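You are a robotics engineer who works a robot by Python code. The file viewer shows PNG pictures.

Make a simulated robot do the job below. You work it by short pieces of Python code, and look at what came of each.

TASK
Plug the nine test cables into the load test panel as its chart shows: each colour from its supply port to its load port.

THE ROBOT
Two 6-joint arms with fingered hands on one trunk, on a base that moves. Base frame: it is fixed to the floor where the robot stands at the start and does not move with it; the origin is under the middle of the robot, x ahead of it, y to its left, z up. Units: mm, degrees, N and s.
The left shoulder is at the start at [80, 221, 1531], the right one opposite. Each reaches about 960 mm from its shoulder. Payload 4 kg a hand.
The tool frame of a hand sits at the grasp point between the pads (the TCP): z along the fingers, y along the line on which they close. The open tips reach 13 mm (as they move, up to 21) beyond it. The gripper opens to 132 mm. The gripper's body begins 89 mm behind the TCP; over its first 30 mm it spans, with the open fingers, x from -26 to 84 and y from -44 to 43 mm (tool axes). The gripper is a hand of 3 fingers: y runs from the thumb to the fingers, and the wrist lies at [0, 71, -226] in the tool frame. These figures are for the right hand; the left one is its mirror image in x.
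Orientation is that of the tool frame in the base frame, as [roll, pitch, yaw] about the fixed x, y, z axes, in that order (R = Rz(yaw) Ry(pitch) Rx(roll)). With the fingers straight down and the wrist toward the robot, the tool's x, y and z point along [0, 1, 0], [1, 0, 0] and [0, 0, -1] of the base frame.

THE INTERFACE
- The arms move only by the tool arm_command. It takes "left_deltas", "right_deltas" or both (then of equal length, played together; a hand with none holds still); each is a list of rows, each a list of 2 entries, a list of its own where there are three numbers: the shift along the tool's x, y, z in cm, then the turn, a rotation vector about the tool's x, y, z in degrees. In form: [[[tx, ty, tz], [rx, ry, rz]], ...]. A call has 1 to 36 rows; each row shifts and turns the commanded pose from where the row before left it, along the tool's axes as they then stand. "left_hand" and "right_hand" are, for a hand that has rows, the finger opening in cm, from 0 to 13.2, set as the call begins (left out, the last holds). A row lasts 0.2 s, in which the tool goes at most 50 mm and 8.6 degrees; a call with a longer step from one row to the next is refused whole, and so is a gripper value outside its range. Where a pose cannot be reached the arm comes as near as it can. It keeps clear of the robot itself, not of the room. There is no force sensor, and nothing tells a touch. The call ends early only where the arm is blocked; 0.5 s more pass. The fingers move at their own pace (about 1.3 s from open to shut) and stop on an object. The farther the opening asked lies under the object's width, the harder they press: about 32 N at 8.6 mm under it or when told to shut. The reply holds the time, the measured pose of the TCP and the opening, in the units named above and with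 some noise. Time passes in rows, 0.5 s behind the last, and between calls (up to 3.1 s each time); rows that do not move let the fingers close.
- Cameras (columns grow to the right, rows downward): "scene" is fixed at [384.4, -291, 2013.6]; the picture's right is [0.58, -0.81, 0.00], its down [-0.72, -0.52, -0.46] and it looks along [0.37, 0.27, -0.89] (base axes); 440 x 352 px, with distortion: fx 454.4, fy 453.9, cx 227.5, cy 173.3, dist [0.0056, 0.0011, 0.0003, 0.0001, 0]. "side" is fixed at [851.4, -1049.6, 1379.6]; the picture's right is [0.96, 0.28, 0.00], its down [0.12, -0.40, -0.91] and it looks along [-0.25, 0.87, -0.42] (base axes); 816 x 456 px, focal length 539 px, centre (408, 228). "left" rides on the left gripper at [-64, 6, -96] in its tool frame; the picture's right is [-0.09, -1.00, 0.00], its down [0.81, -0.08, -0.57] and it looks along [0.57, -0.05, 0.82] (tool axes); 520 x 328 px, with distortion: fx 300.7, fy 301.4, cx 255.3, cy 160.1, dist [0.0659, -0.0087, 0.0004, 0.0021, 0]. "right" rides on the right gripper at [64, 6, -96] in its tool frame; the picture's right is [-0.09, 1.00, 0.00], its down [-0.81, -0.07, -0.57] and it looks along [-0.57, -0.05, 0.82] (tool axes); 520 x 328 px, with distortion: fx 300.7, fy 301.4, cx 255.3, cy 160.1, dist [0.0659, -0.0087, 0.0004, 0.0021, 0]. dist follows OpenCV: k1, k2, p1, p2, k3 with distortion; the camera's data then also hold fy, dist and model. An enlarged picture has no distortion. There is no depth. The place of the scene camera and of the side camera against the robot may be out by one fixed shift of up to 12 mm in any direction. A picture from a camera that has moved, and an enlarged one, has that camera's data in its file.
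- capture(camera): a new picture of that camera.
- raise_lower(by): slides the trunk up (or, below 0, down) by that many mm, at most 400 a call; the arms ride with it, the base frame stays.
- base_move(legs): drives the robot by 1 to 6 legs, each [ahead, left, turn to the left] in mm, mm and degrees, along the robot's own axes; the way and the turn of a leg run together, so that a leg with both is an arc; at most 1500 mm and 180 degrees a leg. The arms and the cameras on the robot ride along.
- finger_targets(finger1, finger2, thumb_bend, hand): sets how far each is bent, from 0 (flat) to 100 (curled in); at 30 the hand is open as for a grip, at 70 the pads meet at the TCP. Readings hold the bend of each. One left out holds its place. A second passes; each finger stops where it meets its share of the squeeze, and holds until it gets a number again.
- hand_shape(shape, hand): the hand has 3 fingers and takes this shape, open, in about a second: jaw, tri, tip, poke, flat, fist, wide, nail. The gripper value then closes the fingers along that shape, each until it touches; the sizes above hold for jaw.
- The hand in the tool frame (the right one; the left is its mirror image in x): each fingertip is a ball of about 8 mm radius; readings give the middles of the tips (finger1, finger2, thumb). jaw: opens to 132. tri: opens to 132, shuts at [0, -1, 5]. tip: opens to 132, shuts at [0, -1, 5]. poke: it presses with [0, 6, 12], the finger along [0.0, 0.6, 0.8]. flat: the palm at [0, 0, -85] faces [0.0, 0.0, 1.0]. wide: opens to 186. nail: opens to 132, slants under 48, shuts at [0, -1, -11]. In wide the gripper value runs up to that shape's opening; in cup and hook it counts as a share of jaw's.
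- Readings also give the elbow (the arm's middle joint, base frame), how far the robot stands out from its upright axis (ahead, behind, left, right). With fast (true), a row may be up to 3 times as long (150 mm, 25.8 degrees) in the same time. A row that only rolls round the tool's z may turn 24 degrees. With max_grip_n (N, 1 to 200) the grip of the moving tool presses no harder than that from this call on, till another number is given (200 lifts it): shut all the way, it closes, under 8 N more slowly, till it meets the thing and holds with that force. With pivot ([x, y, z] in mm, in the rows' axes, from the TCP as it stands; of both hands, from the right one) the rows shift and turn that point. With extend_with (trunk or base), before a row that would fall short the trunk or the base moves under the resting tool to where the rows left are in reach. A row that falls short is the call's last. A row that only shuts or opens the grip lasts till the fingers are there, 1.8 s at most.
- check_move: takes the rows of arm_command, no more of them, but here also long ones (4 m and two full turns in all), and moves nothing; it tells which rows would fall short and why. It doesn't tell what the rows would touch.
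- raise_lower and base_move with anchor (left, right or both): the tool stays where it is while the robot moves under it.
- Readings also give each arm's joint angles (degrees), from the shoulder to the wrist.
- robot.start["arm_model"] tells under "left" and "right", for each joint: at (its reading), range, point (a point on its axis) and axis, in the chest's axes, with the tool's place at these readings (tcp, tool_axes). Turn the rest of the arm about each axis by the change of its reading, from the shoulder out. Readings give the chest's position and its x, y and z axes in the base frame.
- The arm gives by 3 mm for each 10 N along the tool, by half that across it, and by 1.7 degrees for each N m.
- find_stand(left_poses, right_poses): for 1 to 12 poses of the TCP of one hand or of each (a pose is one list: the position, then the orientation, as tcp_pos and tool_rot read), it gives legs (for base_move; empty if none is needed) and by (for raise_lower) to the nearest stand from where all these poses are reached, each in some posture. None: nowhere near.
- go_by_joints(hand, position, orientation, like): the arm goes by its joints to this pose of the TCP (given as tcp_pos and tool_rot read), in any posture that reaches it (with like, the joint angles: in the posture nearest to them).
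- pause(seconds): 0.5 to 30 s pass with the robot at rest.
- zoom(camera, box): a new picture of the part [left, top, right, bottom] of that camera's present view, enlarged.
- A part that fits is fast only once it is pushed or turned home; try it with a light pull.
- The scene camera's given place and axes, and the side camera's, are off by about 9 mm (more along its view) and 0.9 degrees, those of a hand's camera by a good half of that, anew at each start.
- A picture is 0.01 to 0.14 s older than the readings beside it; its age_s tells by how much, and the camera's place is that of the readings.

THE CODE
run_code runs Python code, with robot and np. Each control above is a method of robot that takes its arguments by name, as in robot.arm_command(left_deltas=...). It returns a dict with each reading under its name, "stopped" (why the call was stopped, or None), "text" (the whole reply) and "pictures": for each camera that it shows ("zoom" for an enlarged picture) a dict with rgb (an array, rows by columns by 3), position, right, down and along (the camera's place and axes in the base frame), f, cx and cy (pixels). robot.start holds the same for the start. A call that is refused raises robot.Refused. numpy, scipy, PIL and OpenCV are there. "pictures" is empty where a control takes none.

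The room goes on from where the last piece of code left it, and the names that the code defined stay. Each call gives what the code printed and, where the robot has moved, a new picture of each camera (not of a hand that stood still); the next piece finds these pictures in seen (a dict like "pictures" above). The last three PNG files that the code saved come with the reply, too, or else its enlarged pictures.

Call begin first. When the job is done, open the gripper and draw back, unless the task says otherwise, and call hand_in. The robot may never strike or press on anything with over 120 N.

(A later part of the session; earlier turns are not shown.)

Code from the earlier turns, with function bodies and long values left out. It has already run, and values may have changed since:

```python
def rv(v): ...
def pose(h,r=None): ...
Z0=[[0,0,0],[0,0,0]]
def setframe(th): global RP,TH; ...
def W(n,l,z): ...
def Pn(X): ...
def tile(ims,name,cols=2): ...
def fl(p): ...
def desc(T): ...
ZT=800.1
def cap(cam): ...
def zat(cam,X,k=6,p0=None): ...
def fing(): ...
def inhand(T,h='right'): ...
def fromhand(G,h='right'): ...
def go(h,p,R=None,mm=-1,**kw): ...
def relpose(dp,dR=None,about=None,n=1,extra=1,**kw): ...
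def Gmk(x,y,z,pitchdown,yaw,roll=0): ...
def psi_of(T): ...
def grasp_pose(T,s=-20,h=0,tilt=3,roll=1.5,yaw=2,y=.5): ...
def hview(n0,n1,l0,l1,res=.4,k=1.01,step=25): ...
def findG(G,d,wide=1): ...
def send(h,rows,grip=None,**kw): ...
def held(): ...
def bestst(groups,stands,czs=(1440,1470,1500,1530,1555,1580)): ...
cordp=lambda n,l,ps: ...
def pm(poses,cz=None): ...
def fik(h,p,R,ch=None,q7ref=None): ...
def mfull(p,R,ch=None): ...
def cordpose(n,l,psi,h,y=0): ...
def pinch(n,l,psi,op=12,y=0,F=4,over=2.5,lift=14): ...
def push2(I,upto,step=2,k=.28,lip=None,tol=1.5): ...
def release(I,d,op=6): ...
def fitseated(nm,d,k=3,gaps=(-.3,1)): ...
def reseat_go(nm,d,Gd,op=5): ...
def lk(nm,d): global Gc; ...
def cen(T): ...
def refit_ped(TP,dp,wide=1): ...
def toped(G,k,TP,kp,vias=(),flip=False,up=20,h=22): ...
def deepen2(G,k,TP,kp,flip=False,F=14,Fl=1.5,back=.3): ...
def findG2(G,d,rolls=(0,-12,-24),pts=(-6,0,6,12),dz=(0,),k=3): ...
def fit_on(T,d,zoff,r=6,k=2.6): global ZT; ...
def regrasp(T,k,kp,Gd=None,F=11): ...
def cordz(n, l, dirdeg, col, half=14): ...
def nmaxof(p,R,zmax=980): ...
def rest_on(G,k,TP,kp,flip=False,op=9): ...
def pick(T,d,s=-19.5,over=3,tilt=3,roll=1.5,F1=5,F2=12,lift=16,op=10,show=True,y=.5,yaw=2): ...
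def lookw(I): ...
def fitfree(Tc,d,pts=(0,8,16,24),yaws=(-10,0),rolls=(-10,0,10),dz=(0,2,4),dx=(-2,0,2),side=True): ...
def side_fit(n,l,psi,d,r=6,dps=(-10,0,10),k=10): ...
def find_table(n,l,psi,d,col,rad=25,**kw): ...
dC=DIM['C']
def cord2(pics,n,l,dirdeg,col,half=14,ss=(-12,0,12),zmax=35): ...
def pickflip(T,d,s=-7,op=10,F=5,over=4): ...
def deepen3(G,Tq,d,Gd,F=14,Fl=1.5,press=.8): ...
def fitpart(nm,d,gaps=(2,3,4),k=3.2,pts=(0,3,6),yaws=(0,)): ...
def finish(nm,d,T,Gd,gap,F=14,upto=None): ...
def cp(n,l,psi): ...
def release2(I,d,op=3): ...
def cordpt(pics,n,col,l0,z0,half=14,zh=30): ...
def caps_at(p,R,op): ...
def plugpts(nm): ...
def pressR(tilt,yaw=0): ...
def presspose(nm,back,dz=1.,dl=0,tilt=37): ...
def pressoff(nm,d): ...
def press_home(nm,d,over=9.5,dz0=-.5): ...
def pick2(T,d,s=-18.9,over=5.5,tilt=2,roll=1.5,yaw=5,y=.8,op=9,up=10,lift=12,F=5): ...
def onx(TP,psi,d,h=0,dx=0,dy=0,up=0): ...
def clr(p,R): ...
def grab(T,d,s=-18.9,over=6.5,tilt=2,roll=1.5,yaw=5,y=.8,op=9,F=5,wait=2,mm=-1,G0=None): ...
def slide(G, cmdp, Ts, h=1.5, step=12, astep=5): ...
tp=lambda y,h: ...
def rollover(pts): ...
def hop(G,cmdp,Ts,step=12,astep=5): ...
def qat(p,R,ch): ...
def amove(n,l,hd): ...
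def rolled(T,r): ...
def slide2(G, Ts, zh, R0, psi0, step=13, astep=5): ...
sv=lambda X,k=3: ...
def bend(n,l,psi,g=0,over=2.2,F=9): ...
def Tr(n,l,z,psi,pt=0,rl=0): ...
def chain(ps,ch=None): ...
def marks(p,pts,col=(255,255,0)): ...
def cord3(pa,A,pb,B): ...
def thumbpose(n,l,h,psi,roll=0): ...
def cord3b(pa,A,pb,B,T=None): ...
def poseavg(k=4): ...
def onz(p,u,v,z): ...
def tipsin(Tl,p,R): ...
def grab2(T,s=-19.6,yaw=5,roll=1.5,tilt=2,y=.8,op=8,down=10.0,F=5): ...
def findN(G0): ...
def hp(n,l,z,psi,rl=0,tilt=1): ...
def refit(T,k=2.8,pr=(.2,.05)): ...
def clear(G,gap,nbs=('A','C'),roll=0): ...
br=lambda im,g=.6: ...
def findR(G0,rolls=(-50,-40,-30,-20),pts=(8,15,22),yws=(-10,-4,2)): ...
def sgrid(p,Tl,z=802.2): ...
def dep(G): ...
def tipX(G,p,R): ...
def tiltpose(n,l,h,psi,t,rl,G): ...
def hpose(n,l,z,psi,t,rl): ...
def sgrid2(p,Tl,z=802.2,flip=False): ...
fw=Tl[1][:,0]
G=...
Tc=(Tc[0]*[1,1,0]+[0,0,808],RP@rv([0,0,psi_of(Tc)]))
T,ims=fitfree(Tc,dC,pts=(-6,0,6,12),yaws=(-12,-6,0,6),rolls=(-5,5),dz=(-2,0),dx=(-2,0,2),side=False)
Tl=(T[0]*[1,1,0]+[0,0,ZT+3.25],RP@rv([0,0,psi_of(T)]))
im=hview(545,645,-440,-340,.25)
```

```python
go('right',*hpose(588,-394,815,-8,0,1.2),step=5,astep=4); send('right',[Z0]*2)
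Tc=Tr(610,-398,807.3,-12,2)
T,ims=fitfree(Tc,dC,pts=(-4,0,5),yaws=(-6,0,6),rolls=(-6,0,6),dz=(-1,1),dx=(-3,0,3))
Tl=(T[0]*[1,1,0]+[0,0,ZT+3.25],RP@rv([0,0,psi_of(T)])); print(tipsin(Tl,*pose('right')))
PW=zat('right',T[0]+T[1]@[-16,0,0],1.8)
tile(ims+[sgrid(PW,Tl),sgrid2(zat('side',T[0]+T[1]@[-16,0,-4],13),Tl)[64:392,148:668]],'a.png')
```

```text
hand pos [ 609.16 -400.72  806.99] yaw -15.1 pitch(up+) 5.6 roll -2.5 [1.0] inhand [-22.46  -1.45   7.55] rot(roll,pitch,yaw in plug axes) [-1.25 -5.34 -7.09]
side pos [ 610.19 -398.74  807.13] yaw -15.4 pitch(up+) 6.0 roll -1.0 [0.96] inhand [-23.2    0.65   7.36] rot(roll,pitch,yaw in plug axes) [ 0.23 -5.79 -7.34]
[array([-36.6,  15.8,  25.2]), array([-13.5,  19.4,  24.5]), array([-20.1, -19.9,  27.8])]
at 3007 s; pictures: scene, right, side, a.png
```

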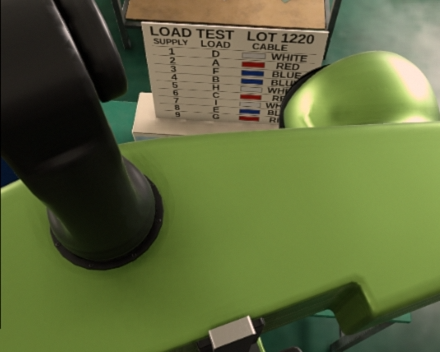

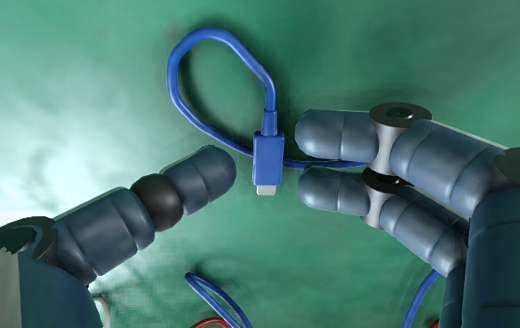

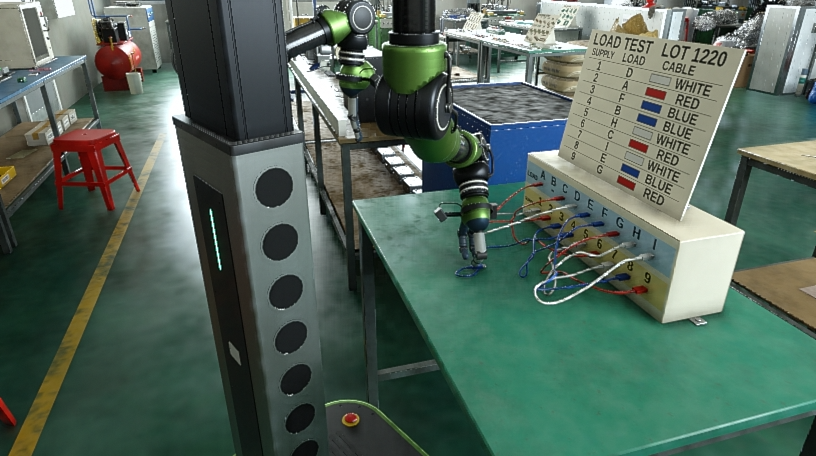

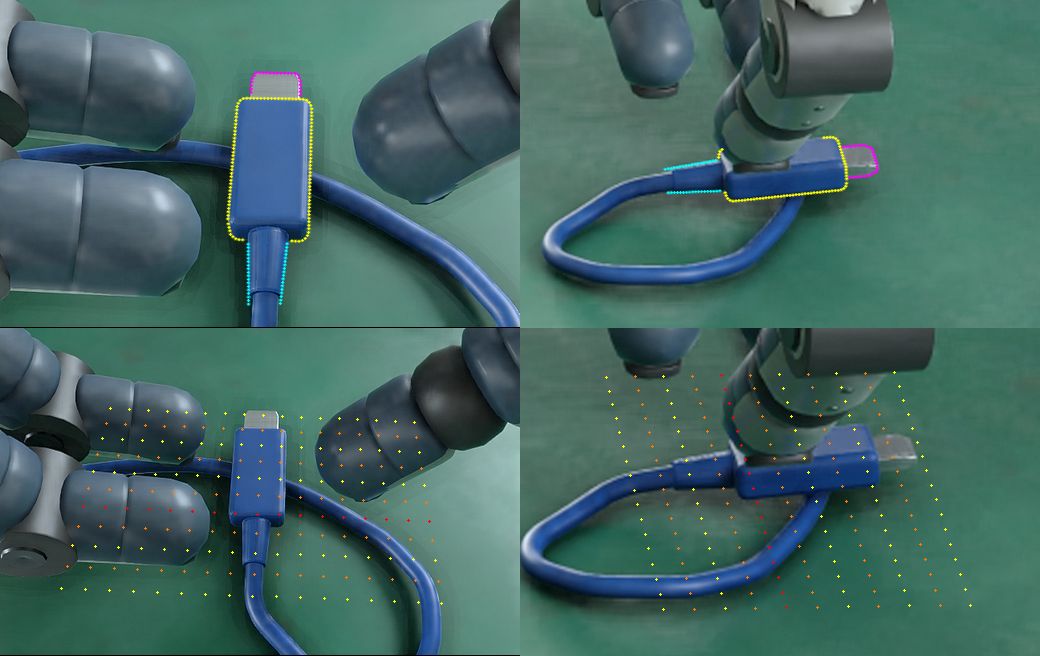

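```python
GP=dict(s=-21.8,tilt=0,roll=1.2,yaw=6,y=.3)
go('right',*grasp_pose(Tl,h=12,**GP),step=5,grip=18); send('right',[Z0])
T,q,i0=refit(T); Tl=(T[0]*[1,1,0]+[0,0,ZT+3.25],RP@rv([0,0,psi_of(T)]))
p,R=grasp_pose(Tl,h=3.2,**GP); go('right',p,R,step=3); send('right',[Z0]); print(Pn(pose('right')[0]))
T,q,i0=refit(T)
send('right',[Z0],grip=0,max_grip_n=2.5); send('right',[Z0]*4)
Gh=inhand(T); G,q,i1=findG((Gh[0]*[1,0,1]+[0,-2.5,0],Gh[1]),dC,1); T=fromhand(G); print(dep(G),desc(T))
tile([i0,i1,sv(T[0]+T[1]@[-10,0,0],12)],'a.png')
```

```text
pos [ 609.88 -400.17  807.57] yaw -15.0 pitch(up+) 5.9 roll -3.4 [1.0] inhand [-21.59  -2.34   3.29] rot(roll,pitch,yaw in plug axes) [-2.74 -5.32 -6.13]
[ 589.48 -393.31  802.4 ]
pos [ 610.56 -399.54  807.85] yaw -15.1 pitch(up+) 6.0 roll -2.1 [0.95] inhand [-21.78  -2.93  -5.47] rot(roll,pitch,yaw in plug axes) [-1.23 -6.01 -6.14]
inhand [-21.41  -5.    -4.73] rot(roll,pitch,yaw in plug axes) [  5.97  -9.45 -12.93] [0.86] w 0.5 tips [[12.3, 6.7, -11.2], [-12.5, 11.7, -9.8], [-0.9, -8.5, -12.1]]
[-3.8, -1.0, 0.2] pos [ 608.36 -401.66  808.01] yaw -22.4 pitch(up+) 8.9 roll 5.7
at 3012 s; pictures: scene, right, side, a.png
```

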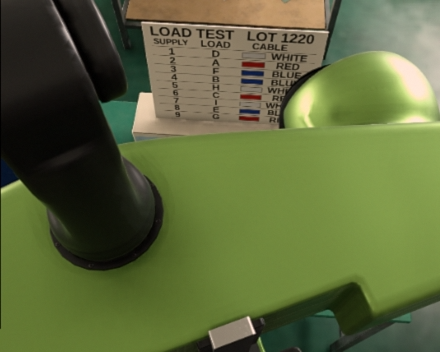

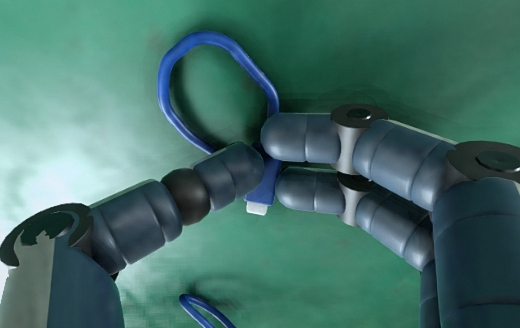

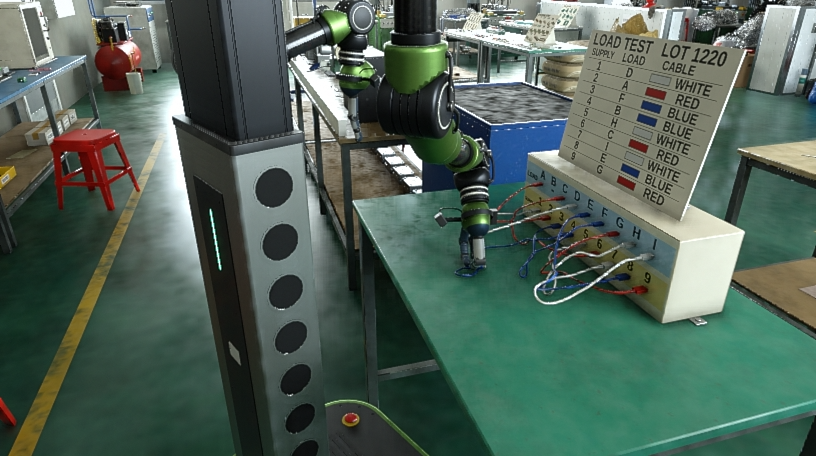

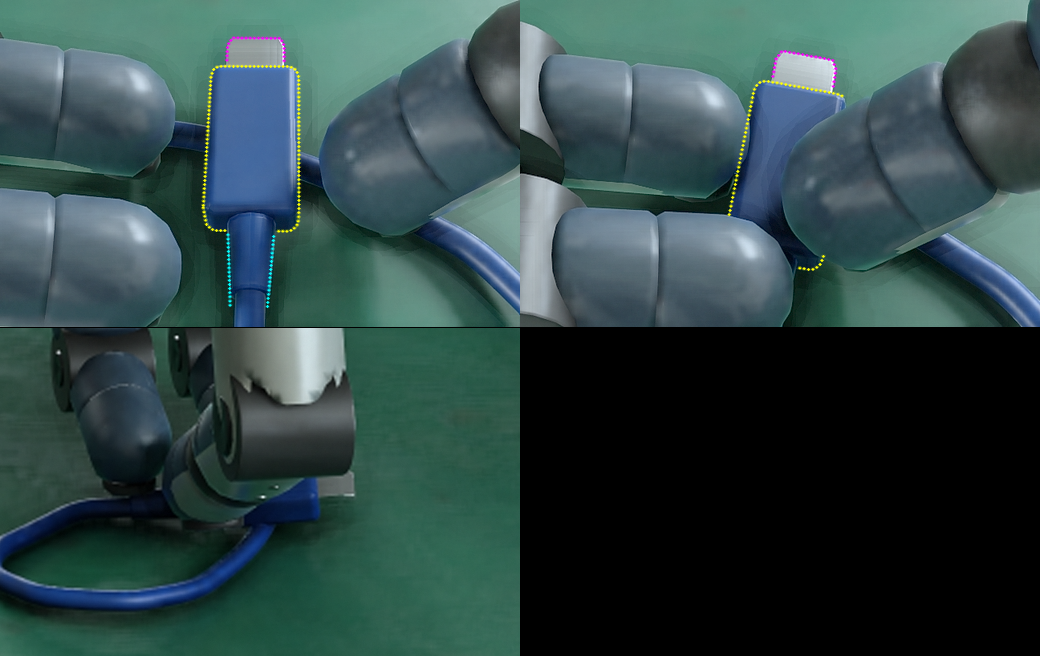

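```python
send('right',[Z0]*3,grip=19,max_grip_n=200); relpose(W(0,0,11),n=3); send('right',[Z0]*2)
Tc=Tr(609,-401.5,807.6,-19,5)
T,ims=fitfree(Tc,dC,pts=(-4,0,4),yaws=(-6,0,6),rolls=(-4,4),dz=(-1,1),dx=(-2,0,2))
Tl=(T[0]*[1,1,0]+[0,0,ZT+3.25],RP@rv([0,0,psi_of(T)])); print(tipsin(Tl,*pose('right')))
PW=zat('right',T[0]+T[1]@[-16,0,0],1.8)
tile(ims+[sgrid(PW,Tl),hview(530,700,-480,-300,.5)],'a.png')
```

```text
hand pos [ 610.29 -400.74  809.19] yaw -17.4 pitch(up+) 5.8 roll -2.5 [1.0] inhand [-21.47  -3.04   5.5 ] rot(roll,pitch,yaw in plug axes) [-1.65 -5.68 -8.52]
side pos [ 609.19 -401.63  808.71] yaw -17.2 pitch(up+) 5.6 roll -0.9 [0.91] inhand [-20.53  -4.08   6.01] rot(roll,pitch,yaw in plug axes) [ 0.05 -5.63 -8.17]
[array([-36.3,  17. ,  24. ]), array([-11.9,  18.6,  25.7]), array([-18.1, -18.3,  26.4])]
at 3015 s; pictures: scene, right, side, a.png
```

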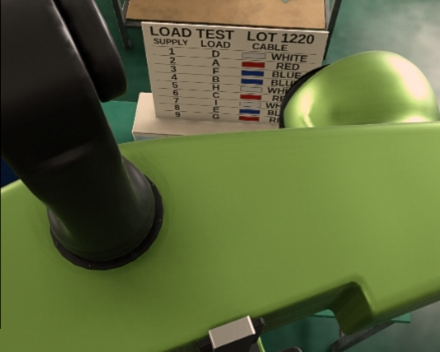

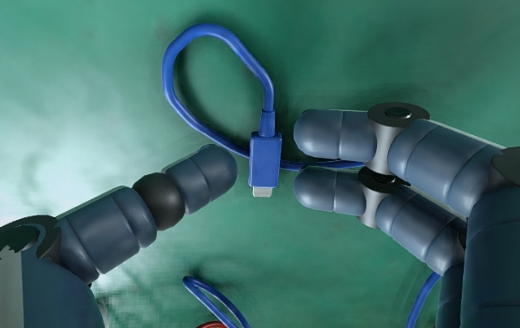

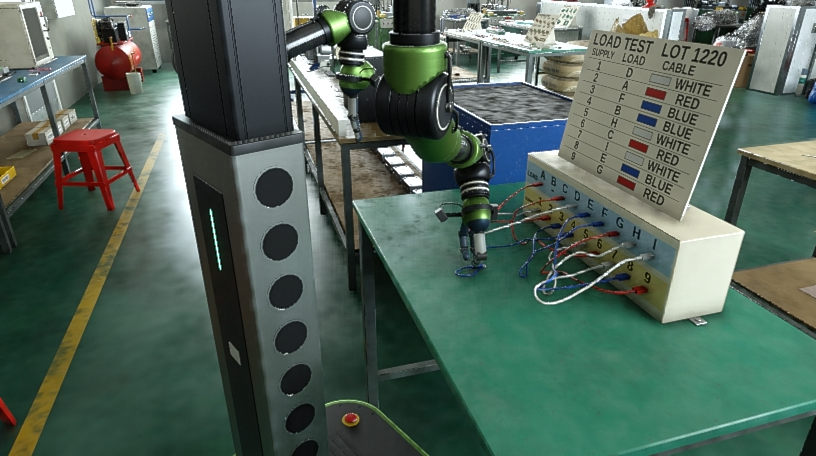

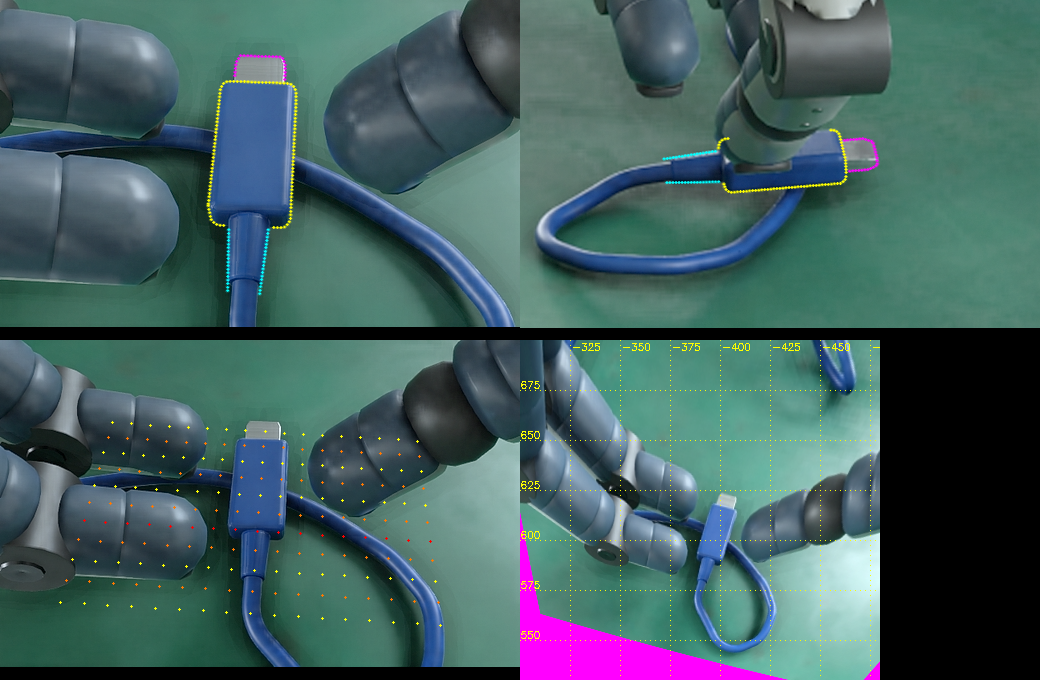

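```python
Tl=(W(610.3,-400.6,ZT+3.25),RP@rv([0,0,-17.3]))
GP=dict(s=-21.5,tilt=0,roll=1.2,yaw=6,y=.6)
p,R=grasp_pose(Tl,h=3.6,**GP); go('right',p+[0,0,7],R,step=4,grip=17); go('right',p,R,step=3); send('right',[Z0]*2,grip=13.5); print(Pn(pose('right')[0]),fing())
T,q,i0=refit(T)
p0,R0=pose('right'); relpose(W(-3,12,0),rv([0,0,12]),p0,n=6); send('right',[Z0])
Gh=inhand(T) if False else None
Tc=fromhand(Gmk(-22,-4.5,-5.5,-6,-13,-2))
T,ims=fitfree(Tc,dC,pts=(-2,2),yaws=(-8,-3,2,7),rolls=(-4,4),dz=(-1,1),dx=(-3,0,3),side=False)
Tl=(T[0]*[1,1,0]+[0,0,ZT+3.25],RP@rv([0,0,psi_of(T)])); print(tipsin(Tl,*pose('right')))
tile([i0]+ims+[sgrid(zat('right',T[0]+T[1]@[-16,0,0],1.8),Tl),sgrid2(zat('side',T[0]+T[1]@[-16,0,-4],13),Tl)[64:392,148:668]],'a.png')
```

```text
[ 590.69 -391.95  801.3 ] w 14.6 tips [[11.6, 15.7, -10.7], [-12.5, 15.1, -10.4], [0.7, -16.2, -12.2]]
pos [ 612.1  -401.95  808.76] yaw -21.7 pitch(up+) 7.1 roll -2.9 [0.85] inhand [-22.98  -5.62  -7.36] rot(roll,pitch,yaw in plug axes) [ -2.5   -6.74 -10.37]
hand pos [ 603.78 -387.58  805.57] yaw -19.2 pitch(up+) 13.0 roll -4.0 [0.26] inhand [-17.47  -7.18  -4.51] rot(roll,pitch,yaw in plug axes) [ -5.14 -12.19 -20.14]
[array([-35.1,  11.9,  11.4]), array([-12. ,  18.6,  11.1]), array([-13.2, -13.8,  13.1])]
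at 3023 s; pictures: scene, right, side, a.png
```

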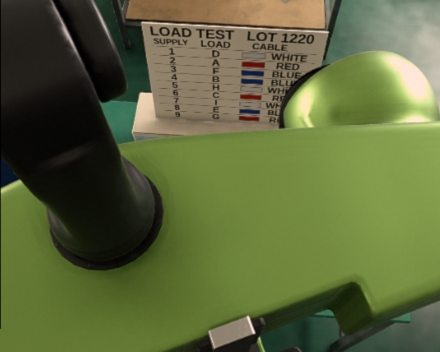

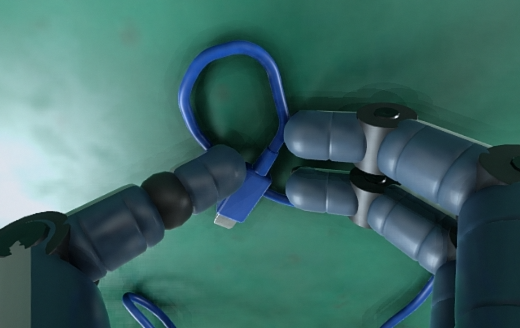

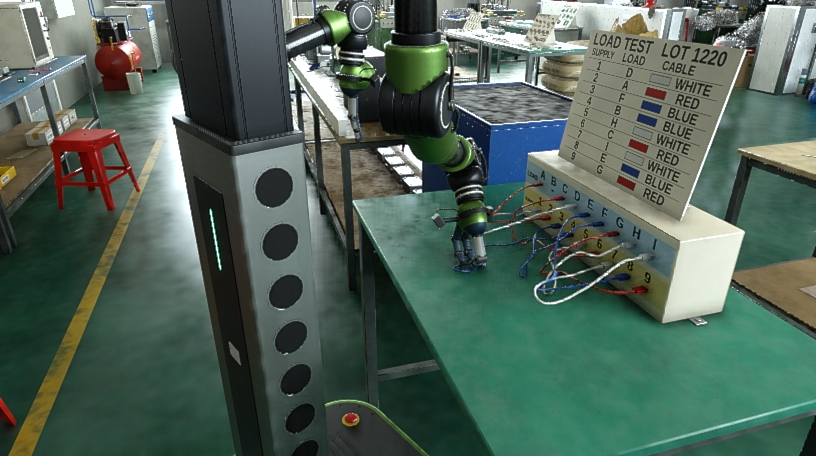

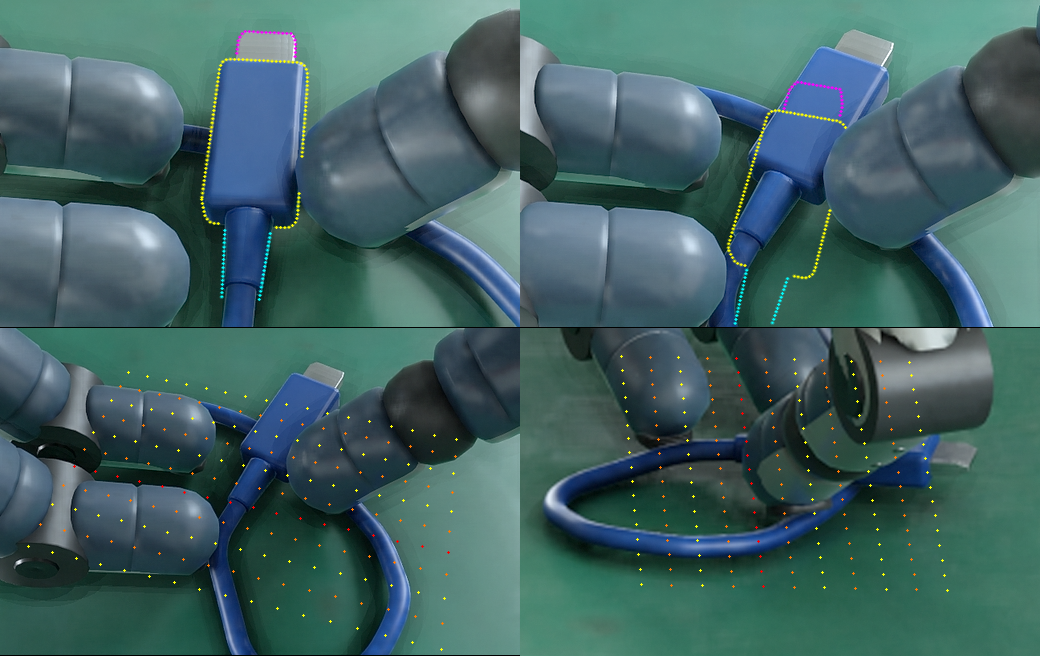

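```python
send('right',[Z0]*2,grip=20,max_grip_n=200); relpose(W(0,0,12),n=3)
go('right',*hpose(591,-390,814,-16,0,1.2),step=5,astep=4); send('right',[Z0]*2)
Tc=Tr(611,-399,807.8,-24,5)
T,ims=fitfree(Tc,dC,pts=(-4,1),yaws=(-8,-4,0,4,8),rolls=(-4,4),dz=(-1,1),dx=(-3,0,3))
Tl=(T[0]*[1,1,0]+[0,0,ZT+3.25],RP@rv([0,0,psi_of(T)])); print(tipsin(Tl,*pose('right')))
PW=zat('right',T[0]+T[1]@[-16,0,0],1.8)
tile(ims+[sgrid(PW,Tl),hview(530,700,-480,-300,.5)],'a.png')
```

```text
hand pos [ 613.34 -401.75  805.83] yaw -29.7 pitch(up+) -4.6 roll 1.6 [0.96] inhand [-26.22  -4.54   9.26] rot(roll,pitch,yaw in plug axes) [  3.2    4.55 -13.89]
side pos [ 614.12 -401.79  805.5 ] yaw -30.6 pitch(up+) -3.2 roll 0.5 [0.88] inhand [-26.99  -4.37   9.58] rot(roll,pitch,yaw in plug axes) [  2.02   3.25 -14.76]
[array([-41.8,  13. ,  25.4]), array([-19.5,  19.1,  25.2]), array([-21.5, -19.7,  27.1])]
at 3030 s; pictures: scene, right, side, a.png
```

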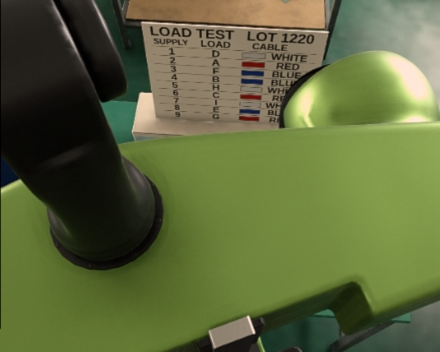

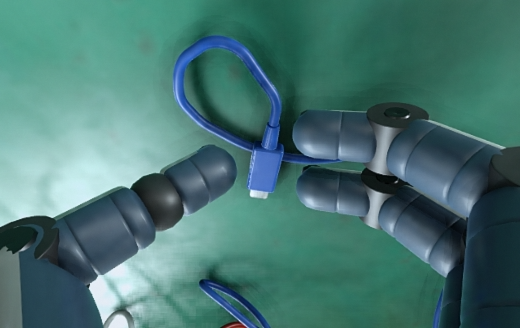

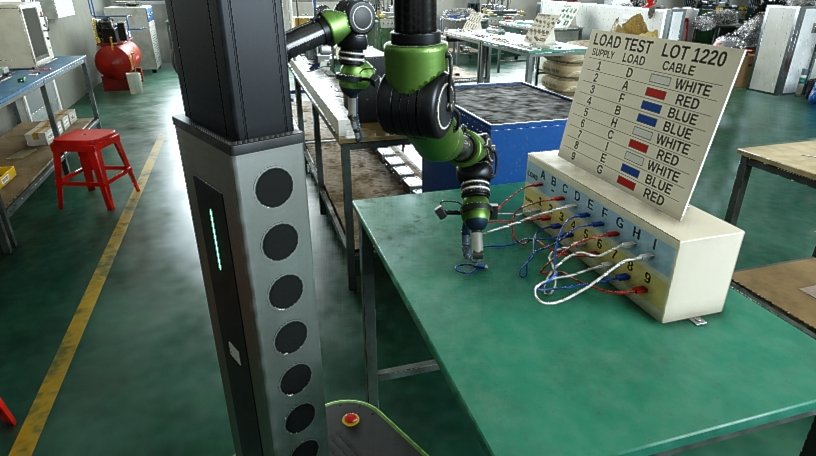

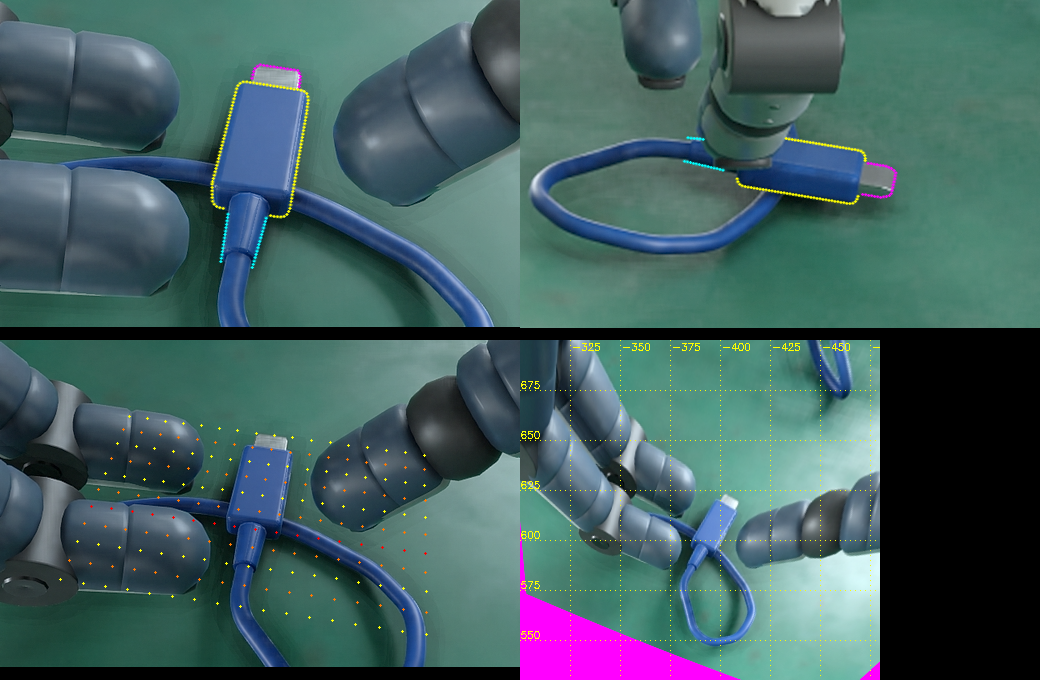

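```python
def look_state(Tc,yaws=(-6,-3,0,3,6),pts=(-4,0,3)):
    T,ims=fitfree(Tc,dC,pts=pts,yaws=yaws,rolls=(-3,3),dz=(-1,1),dx=(-2,0,2),side=False)
    Tl=(T[0]*[1,1,0]+[0,0,ZT+3.25],RP@rv([0,0,psi_of(T)])); print('tips',tipsin(Tl,*pose('right')))
    return T,Tl,ims+[sgrid(zat('right',T[0]+T[1]@[-16,0,0],2.2),Tl)]
GP=dict(s=-14,tilt=0,roll=1.2,yaw=10,y=0)
p,R=grasp_pose(Tl,h=4.6,**GP); go('right',p+[0,0,8],R,step=4,grip=24); go('right',p,R,step=3); send('right',[Z0]*2); print(Pn(pose('right')[0]),fing())
T,Tl,ims=look_state(T)
tile(ims,'a.png')
```

```text
[ 602.39 -393.64  802.8 ] w 23.9 tips [[12.0, 20.0, -11.0], [-12.6, 20.5, -11.2], [0.0, -20.8, -12.6]]
hand pos [ 614.96 -401.89  806.11] yaw -29.9 pitch(up+) -4.4 roll -0.4 [0.93] inhand [-14.64  -3.57  -3.16] rot(roll,pitch,yaw in plug axes) [ 1.19  4.87 -9.99]
tips [array([-30.4,  18.7,  13.2]), array([-6.3, 23.5, 13.5]), array([-11.5, -19.3,  15.7])]
at 3033 s; pictures: scene, right, side, a.png
```

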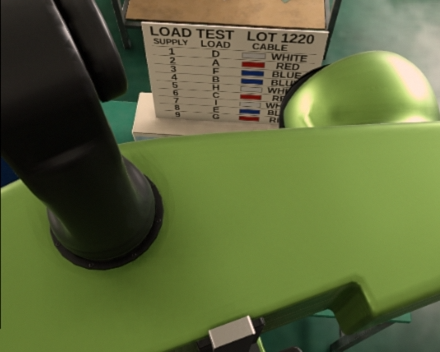

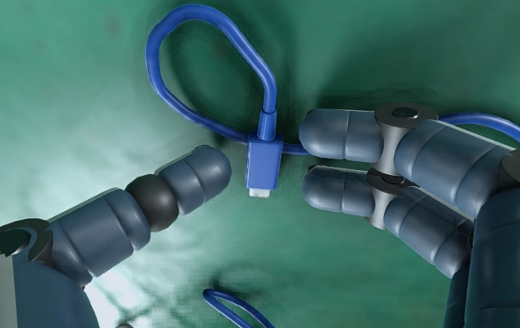

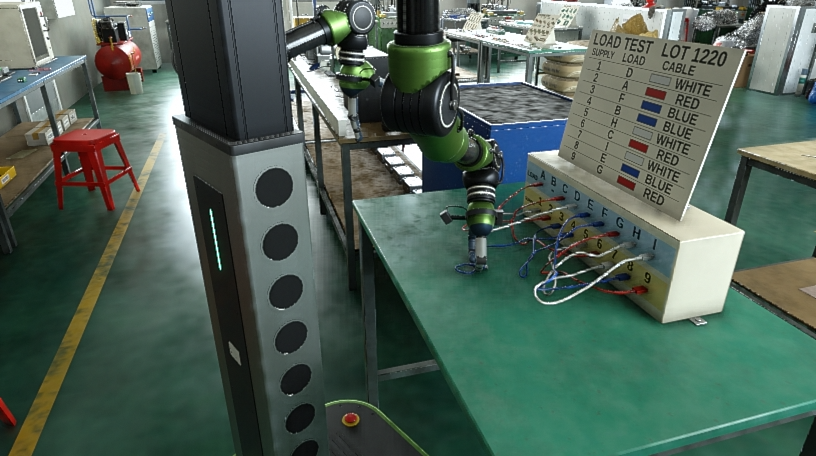

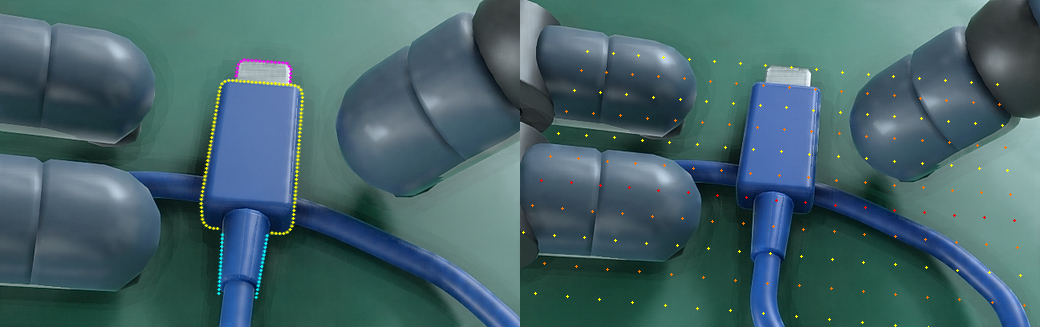

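```python
GP=dict(s=-17,tilt=0,roll=1.2,yaw=-2,y=0)
p,R=grasp_pose(Tl,h=4.4,**GP); go('right',p,R,step=3,astep=3); send('right',[Z0])
T,Tl,ims0=look_state(T,yaws=(-2,2),pts=(0,))
ty=tipsin(Tl,*pose('right'))[1][1]; d_=ty-13.3+2.5; print('push',d_)
lf=Tl[1][:,1]
relpose(-lf*d_,n=6,extra=1); i1=fl(zat('right',T[0]+T[1]@[-14,0,0],2.4))
relpose(lf*5,n=3,extra=1)
T,Tl,ims=look_state((T[0]-lf*2,T[1]@rv([0,0,-4])))
tile([ims0[0],i1]+ims,'a.png')
```

```text
hand pos [ 614.83 -402.35  806.24] yaw -30.0 pitch(up+) -4.8 roll 0.0 [0.93] inhand [-17.19   1.42  -4.11] rot(roll,pitch,yaw in plug axes) [1.12 4.94 2.1 ]
tips [array([-28.5,  19.8,  12.5]), array([-3.9, 19.4, 12.8]), array([-18. , -21.4,  15. ])]
push 8.599999999999998
hand pos [ 613.48 -407.37  802.7 ] yaw -35.7 pitch(up+) -11.0 roll 2.0 [0.95] inhand [-19.2   -0.06  -0.86] rot(roll,pitch,yaw in plug axes) [ 3.63 11.07 -3.92]
tips [array([-32.5,  18.1,  12.2]), array([-8. , 20.3, 12.5]), array([-17.8, -21.7,  14.8])]
at 3037 s; pictures: scene, right, side, a.png
```

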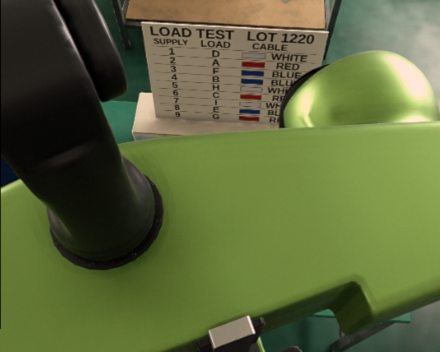

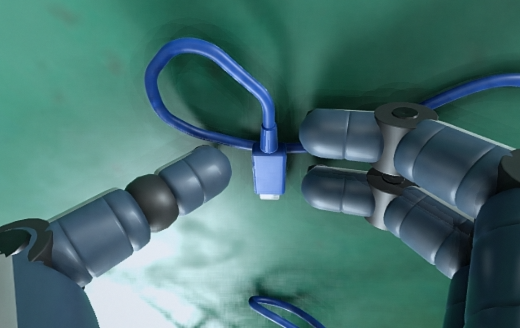

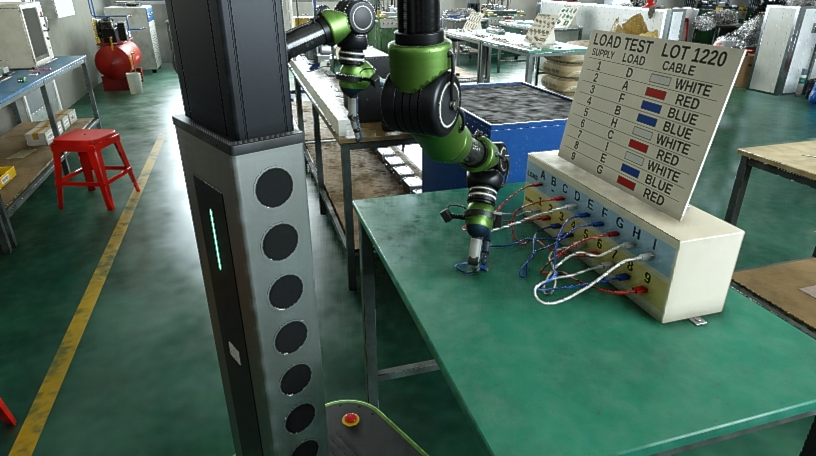

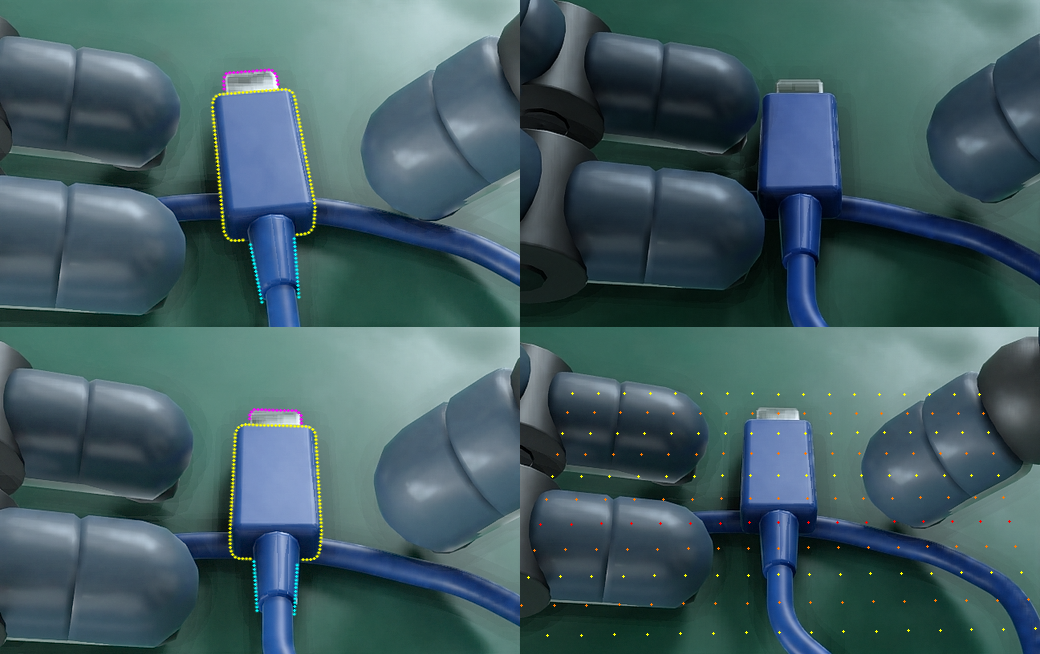

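```python
TN=T
relpose(W(0,0,30),n=3)
go('right',*hpose(575,-340,880,15,0,0),step=14,astep=5,grip=60); send('right',[Z0])
PA=cap('right'); PB=zat('side',W(630,-300,820),7)
tile([PA['rgb'],PB['rgb']],'a.png',1)
```

```text
at 3041 s; pictures: scene, right, side, a.png
```

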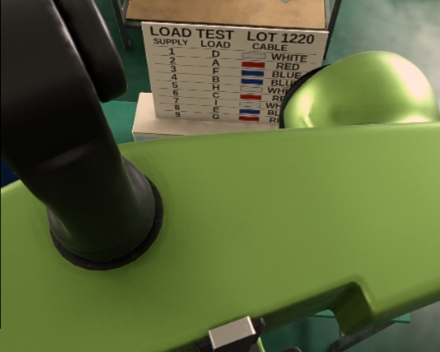

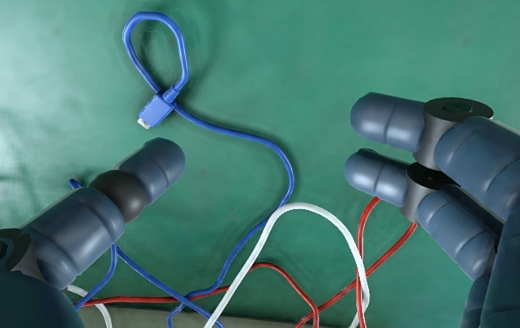

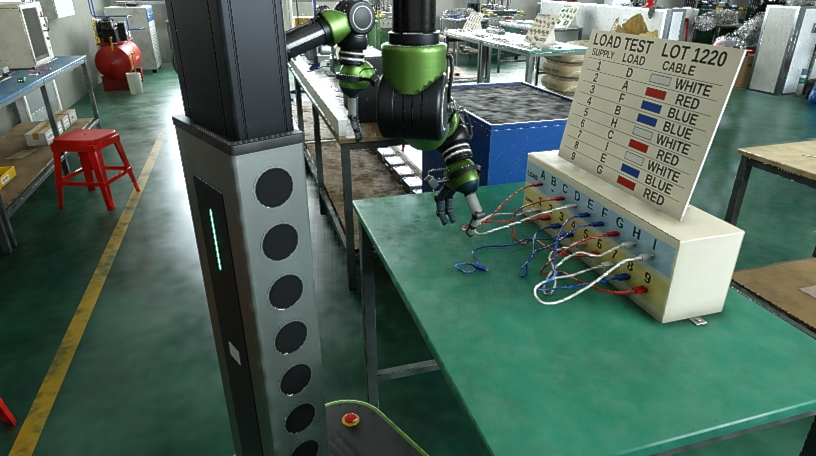

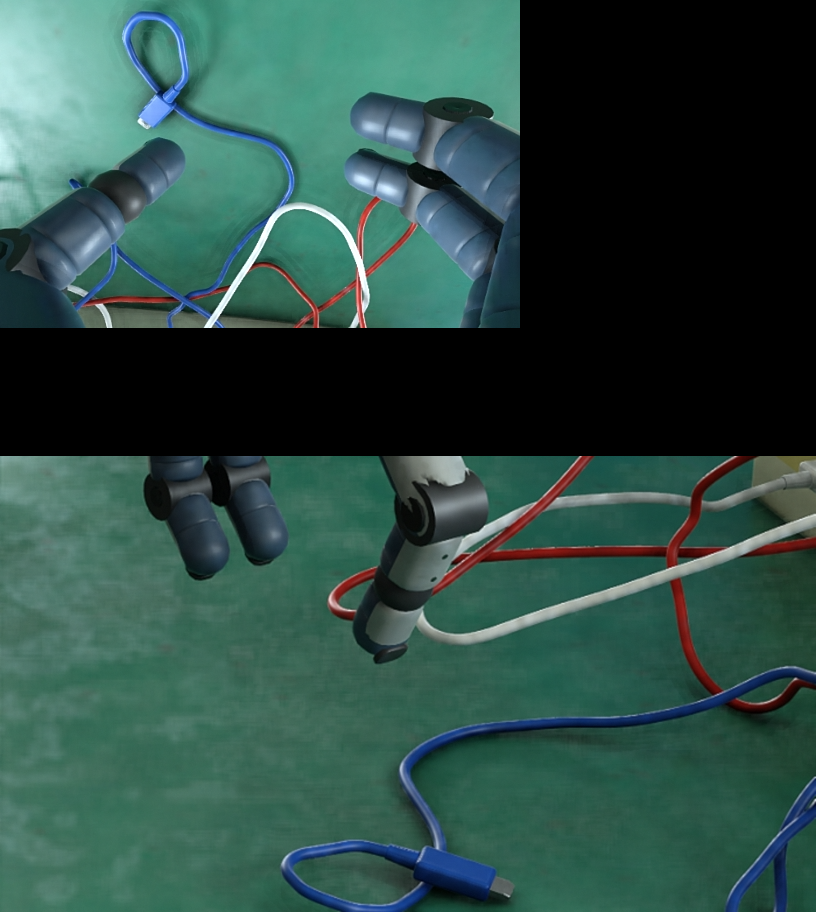

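```python
X=cord3b(PA,[(150,14),(170,22),(130,24)],PB,[(385,393),(340,390),(300,398),(284,412),(292,430),(320,450),(360,455)])
print([Pn(onz(PA,150,14,z)).round(1) for z in (805,810,815)])
```

```text
(150, 14) [ 550.  -401.9  809.6] 0.0 
(170, 22) [ 552.9 -393.3  805. ] 0.0 
(130, 24) [ 556.9 -412.7  807.6] 0.0 
[array([ 551. , -403.3,  805. ]), array([ 550. , -401.8,  810. ]), array([ 548.9, -400.3,  815. ])]
at 3041 s; pictures: none, as the robot has not moved
```

```python
go('right',*hpose(552,-398,835,-20,0,1),step=14,astep=5,grip=1); go('right',*hpose(550,-401,813,-20,0,1),step=6); send('right',[Z0])
s0=sv(W(585,-400,806),9)
go('right',*hpose(550,-401,802.3,-20,0,1),step=2.5); send('right',[Z0]*2); s1=sv(W(585,-400,806),9); print(Pn(pose('right')[0]))
go('right',*hpose(550,-401,814,-20,0,1),step=1.5); s2=sv(W(585,-400,806),9)
go('right',*hpose(560,-398,822,-22,0,1),step=8,grip=20)
go('right',*hpose(597,-396,815,-26,0,1.2),step=8); send('right',[Z0])
T,Tl,ims=look_state(TN,pts=(0,4,8))
tile([s0,s1,s2,sv(W(585,-400,806),9)]+ims,'a.png')
```

```text
[ 550.63 -401.7   800.8 ]
hand pos [ 612.72 -409.7   803.75] yaw -36.4 pitch(up+) -11.2 roll 0.8 [0.96] inhand [-20.9   -3.57  12.27] rot(roll,pitch,yaw in plug axes) [ 3.61 11.29 -9.99]
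tips [array([-35.6,  16.9,  25.6]), array([-12. ,  20.3,  25.9]), array([-17.8, -18.8,  28.5])]
at 3054 s; pictures: scene, right, side, a.png
```

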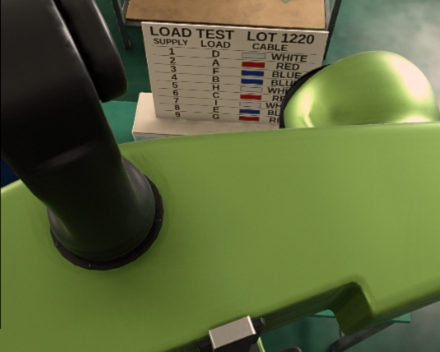

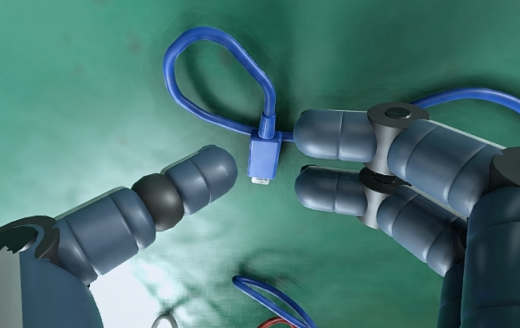

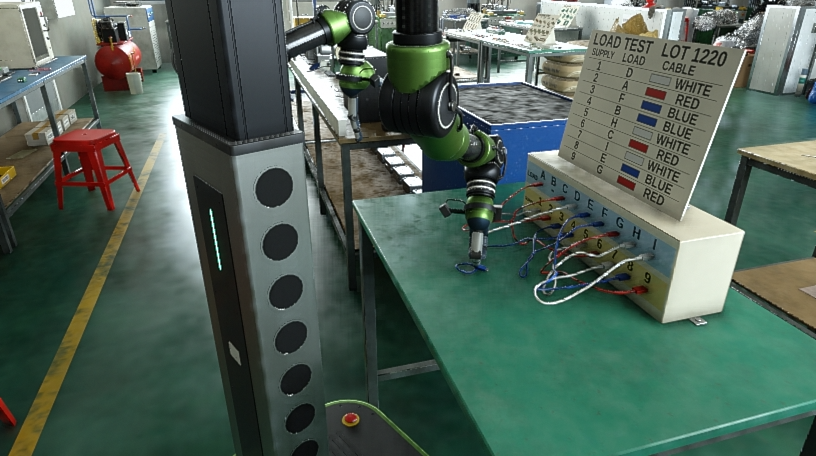

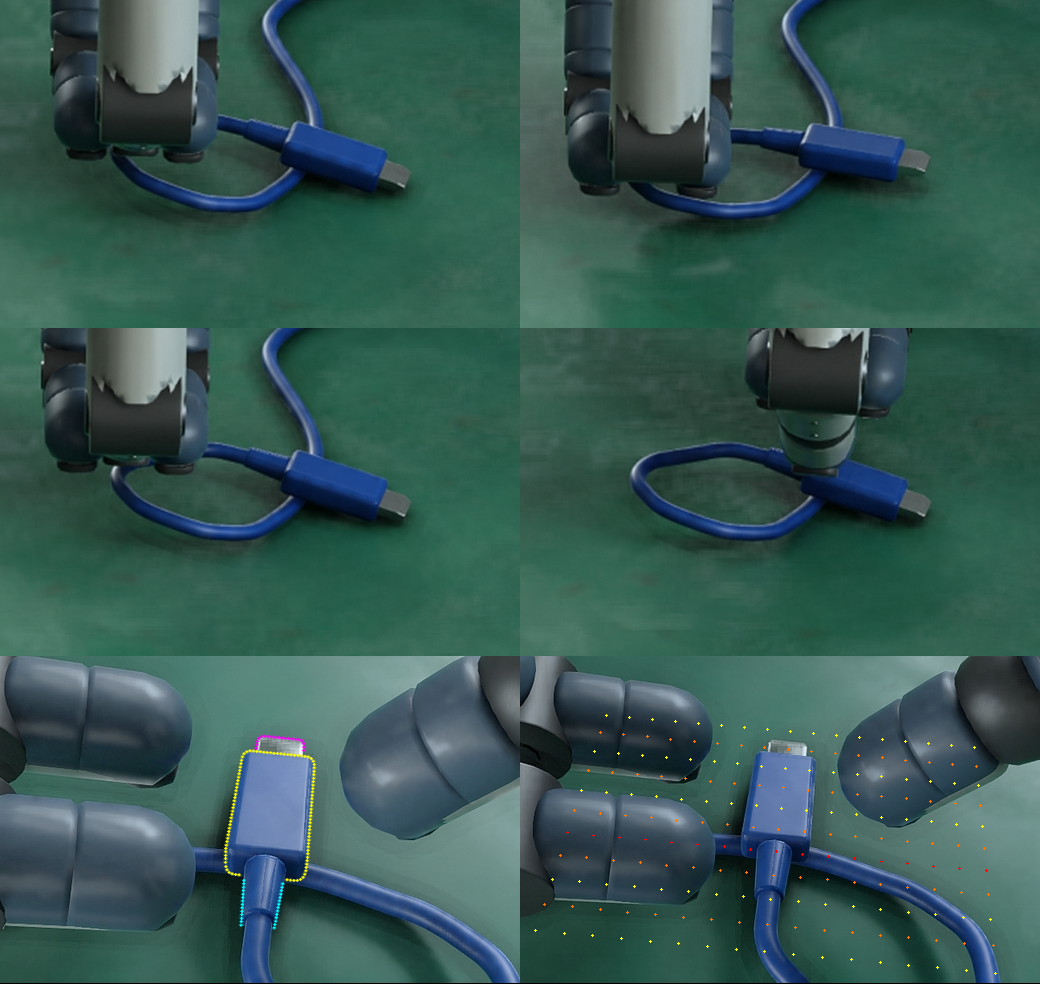

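```python
GP=dict(s=-6,tilt=0,roll=1.2,yaw=3,y=0)
p,R=grasp_pose(Tl,h=4.4,**GP); go('right',p+[0,0,10],R,step=5,grip=24); go('right',p,R,step=3); send('right',[Z0]*2)
T,Tl,ims0=look_state(T,yaws=(-2,2),pts=(0,))
ty=tipsin(Tl,*pose('right'))[2][1]; lf=Tl[1][:,1]; d_=-ty-15.3; print('approach',d_)
relpose(lf*d_,n=4,extra=1); T0=T; ims=[]
for k in range(4):
    T,q,i0=refit(T,2.6); ims.append(i0); dpsi=psi_of(T)-psi_of(T0); print('   dpsi %.1f'%dpsi,'thumb',tipsin(Tl,*pose('right'))[2])
    if dpsi>2.4: break
    relpose(lf*1.0,n=1,extra=1)
tile(ims,'a.png')
```

```text
hand pos [ 613.71 -409.28  803.02] yaw -36.4 pitch(up+) -11.4 roll 0.8 [0.96] inhand [-5.27  1.69 -1.28] rot(roll,pitch,yaw in plug axes) [ 2.17 11.06 -3.  ]
tips [array([-18. ,  17.6,  12.3]), array([ 6.2, 18.8, 12.4]), array([ -3.3, -23.2,  13.8])]
approach 7.899999999999999
pos [ 614.18 -408.4   803.29] yaw -36.5 pitch(up+) -11.2 roll -0.5 [0.96] inhand [-4.85 -5.34 -1.92] rot(roll,pitch,yaw in plug axes) [ 0.89 10.95 -2.92]
   dpsi -0.0 thumb [ -3.4 -15.2  13.3]
pos [ 612.76 -409.13  803.51] yaw -36.5 pitch(up+) -11.2 roll -0.1 [0.93] inhand [-4.64 -5.91 -1.22] rot(roll,pitch,yaw in plug axes) [ 1.26 10.95 -3.  ]
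   dpsi -0.1 thumb [ -3.9 -16.   14.2]
pos [ 613.3 -407.4  803.6] yaw -36.4 pitch(up+) -11.3 roll -1.1 [0.88] inhand [-4.71 -7.24 -0.79] rot(roll,pitch,yaw in plug axes) [ 0.28 11.07 -2.79]
   dpsi 0.0 thumb [ -4.6 -13.   14.7]
pos [ 612.82 -408.06  803.76] yaw -35.7 pitch(up+) -11.5 roll -0.8 [0.86] inhand [-4.19 -9.08 -1.21] rot(roll,pitch,yaw in plug axes) [ 0.5  11.27 -2.08]
   dpsi 0.8 thumb [ -4.2 -11.9  14.4]
at 3061 s; pictures: scene, right, side, a.png
```

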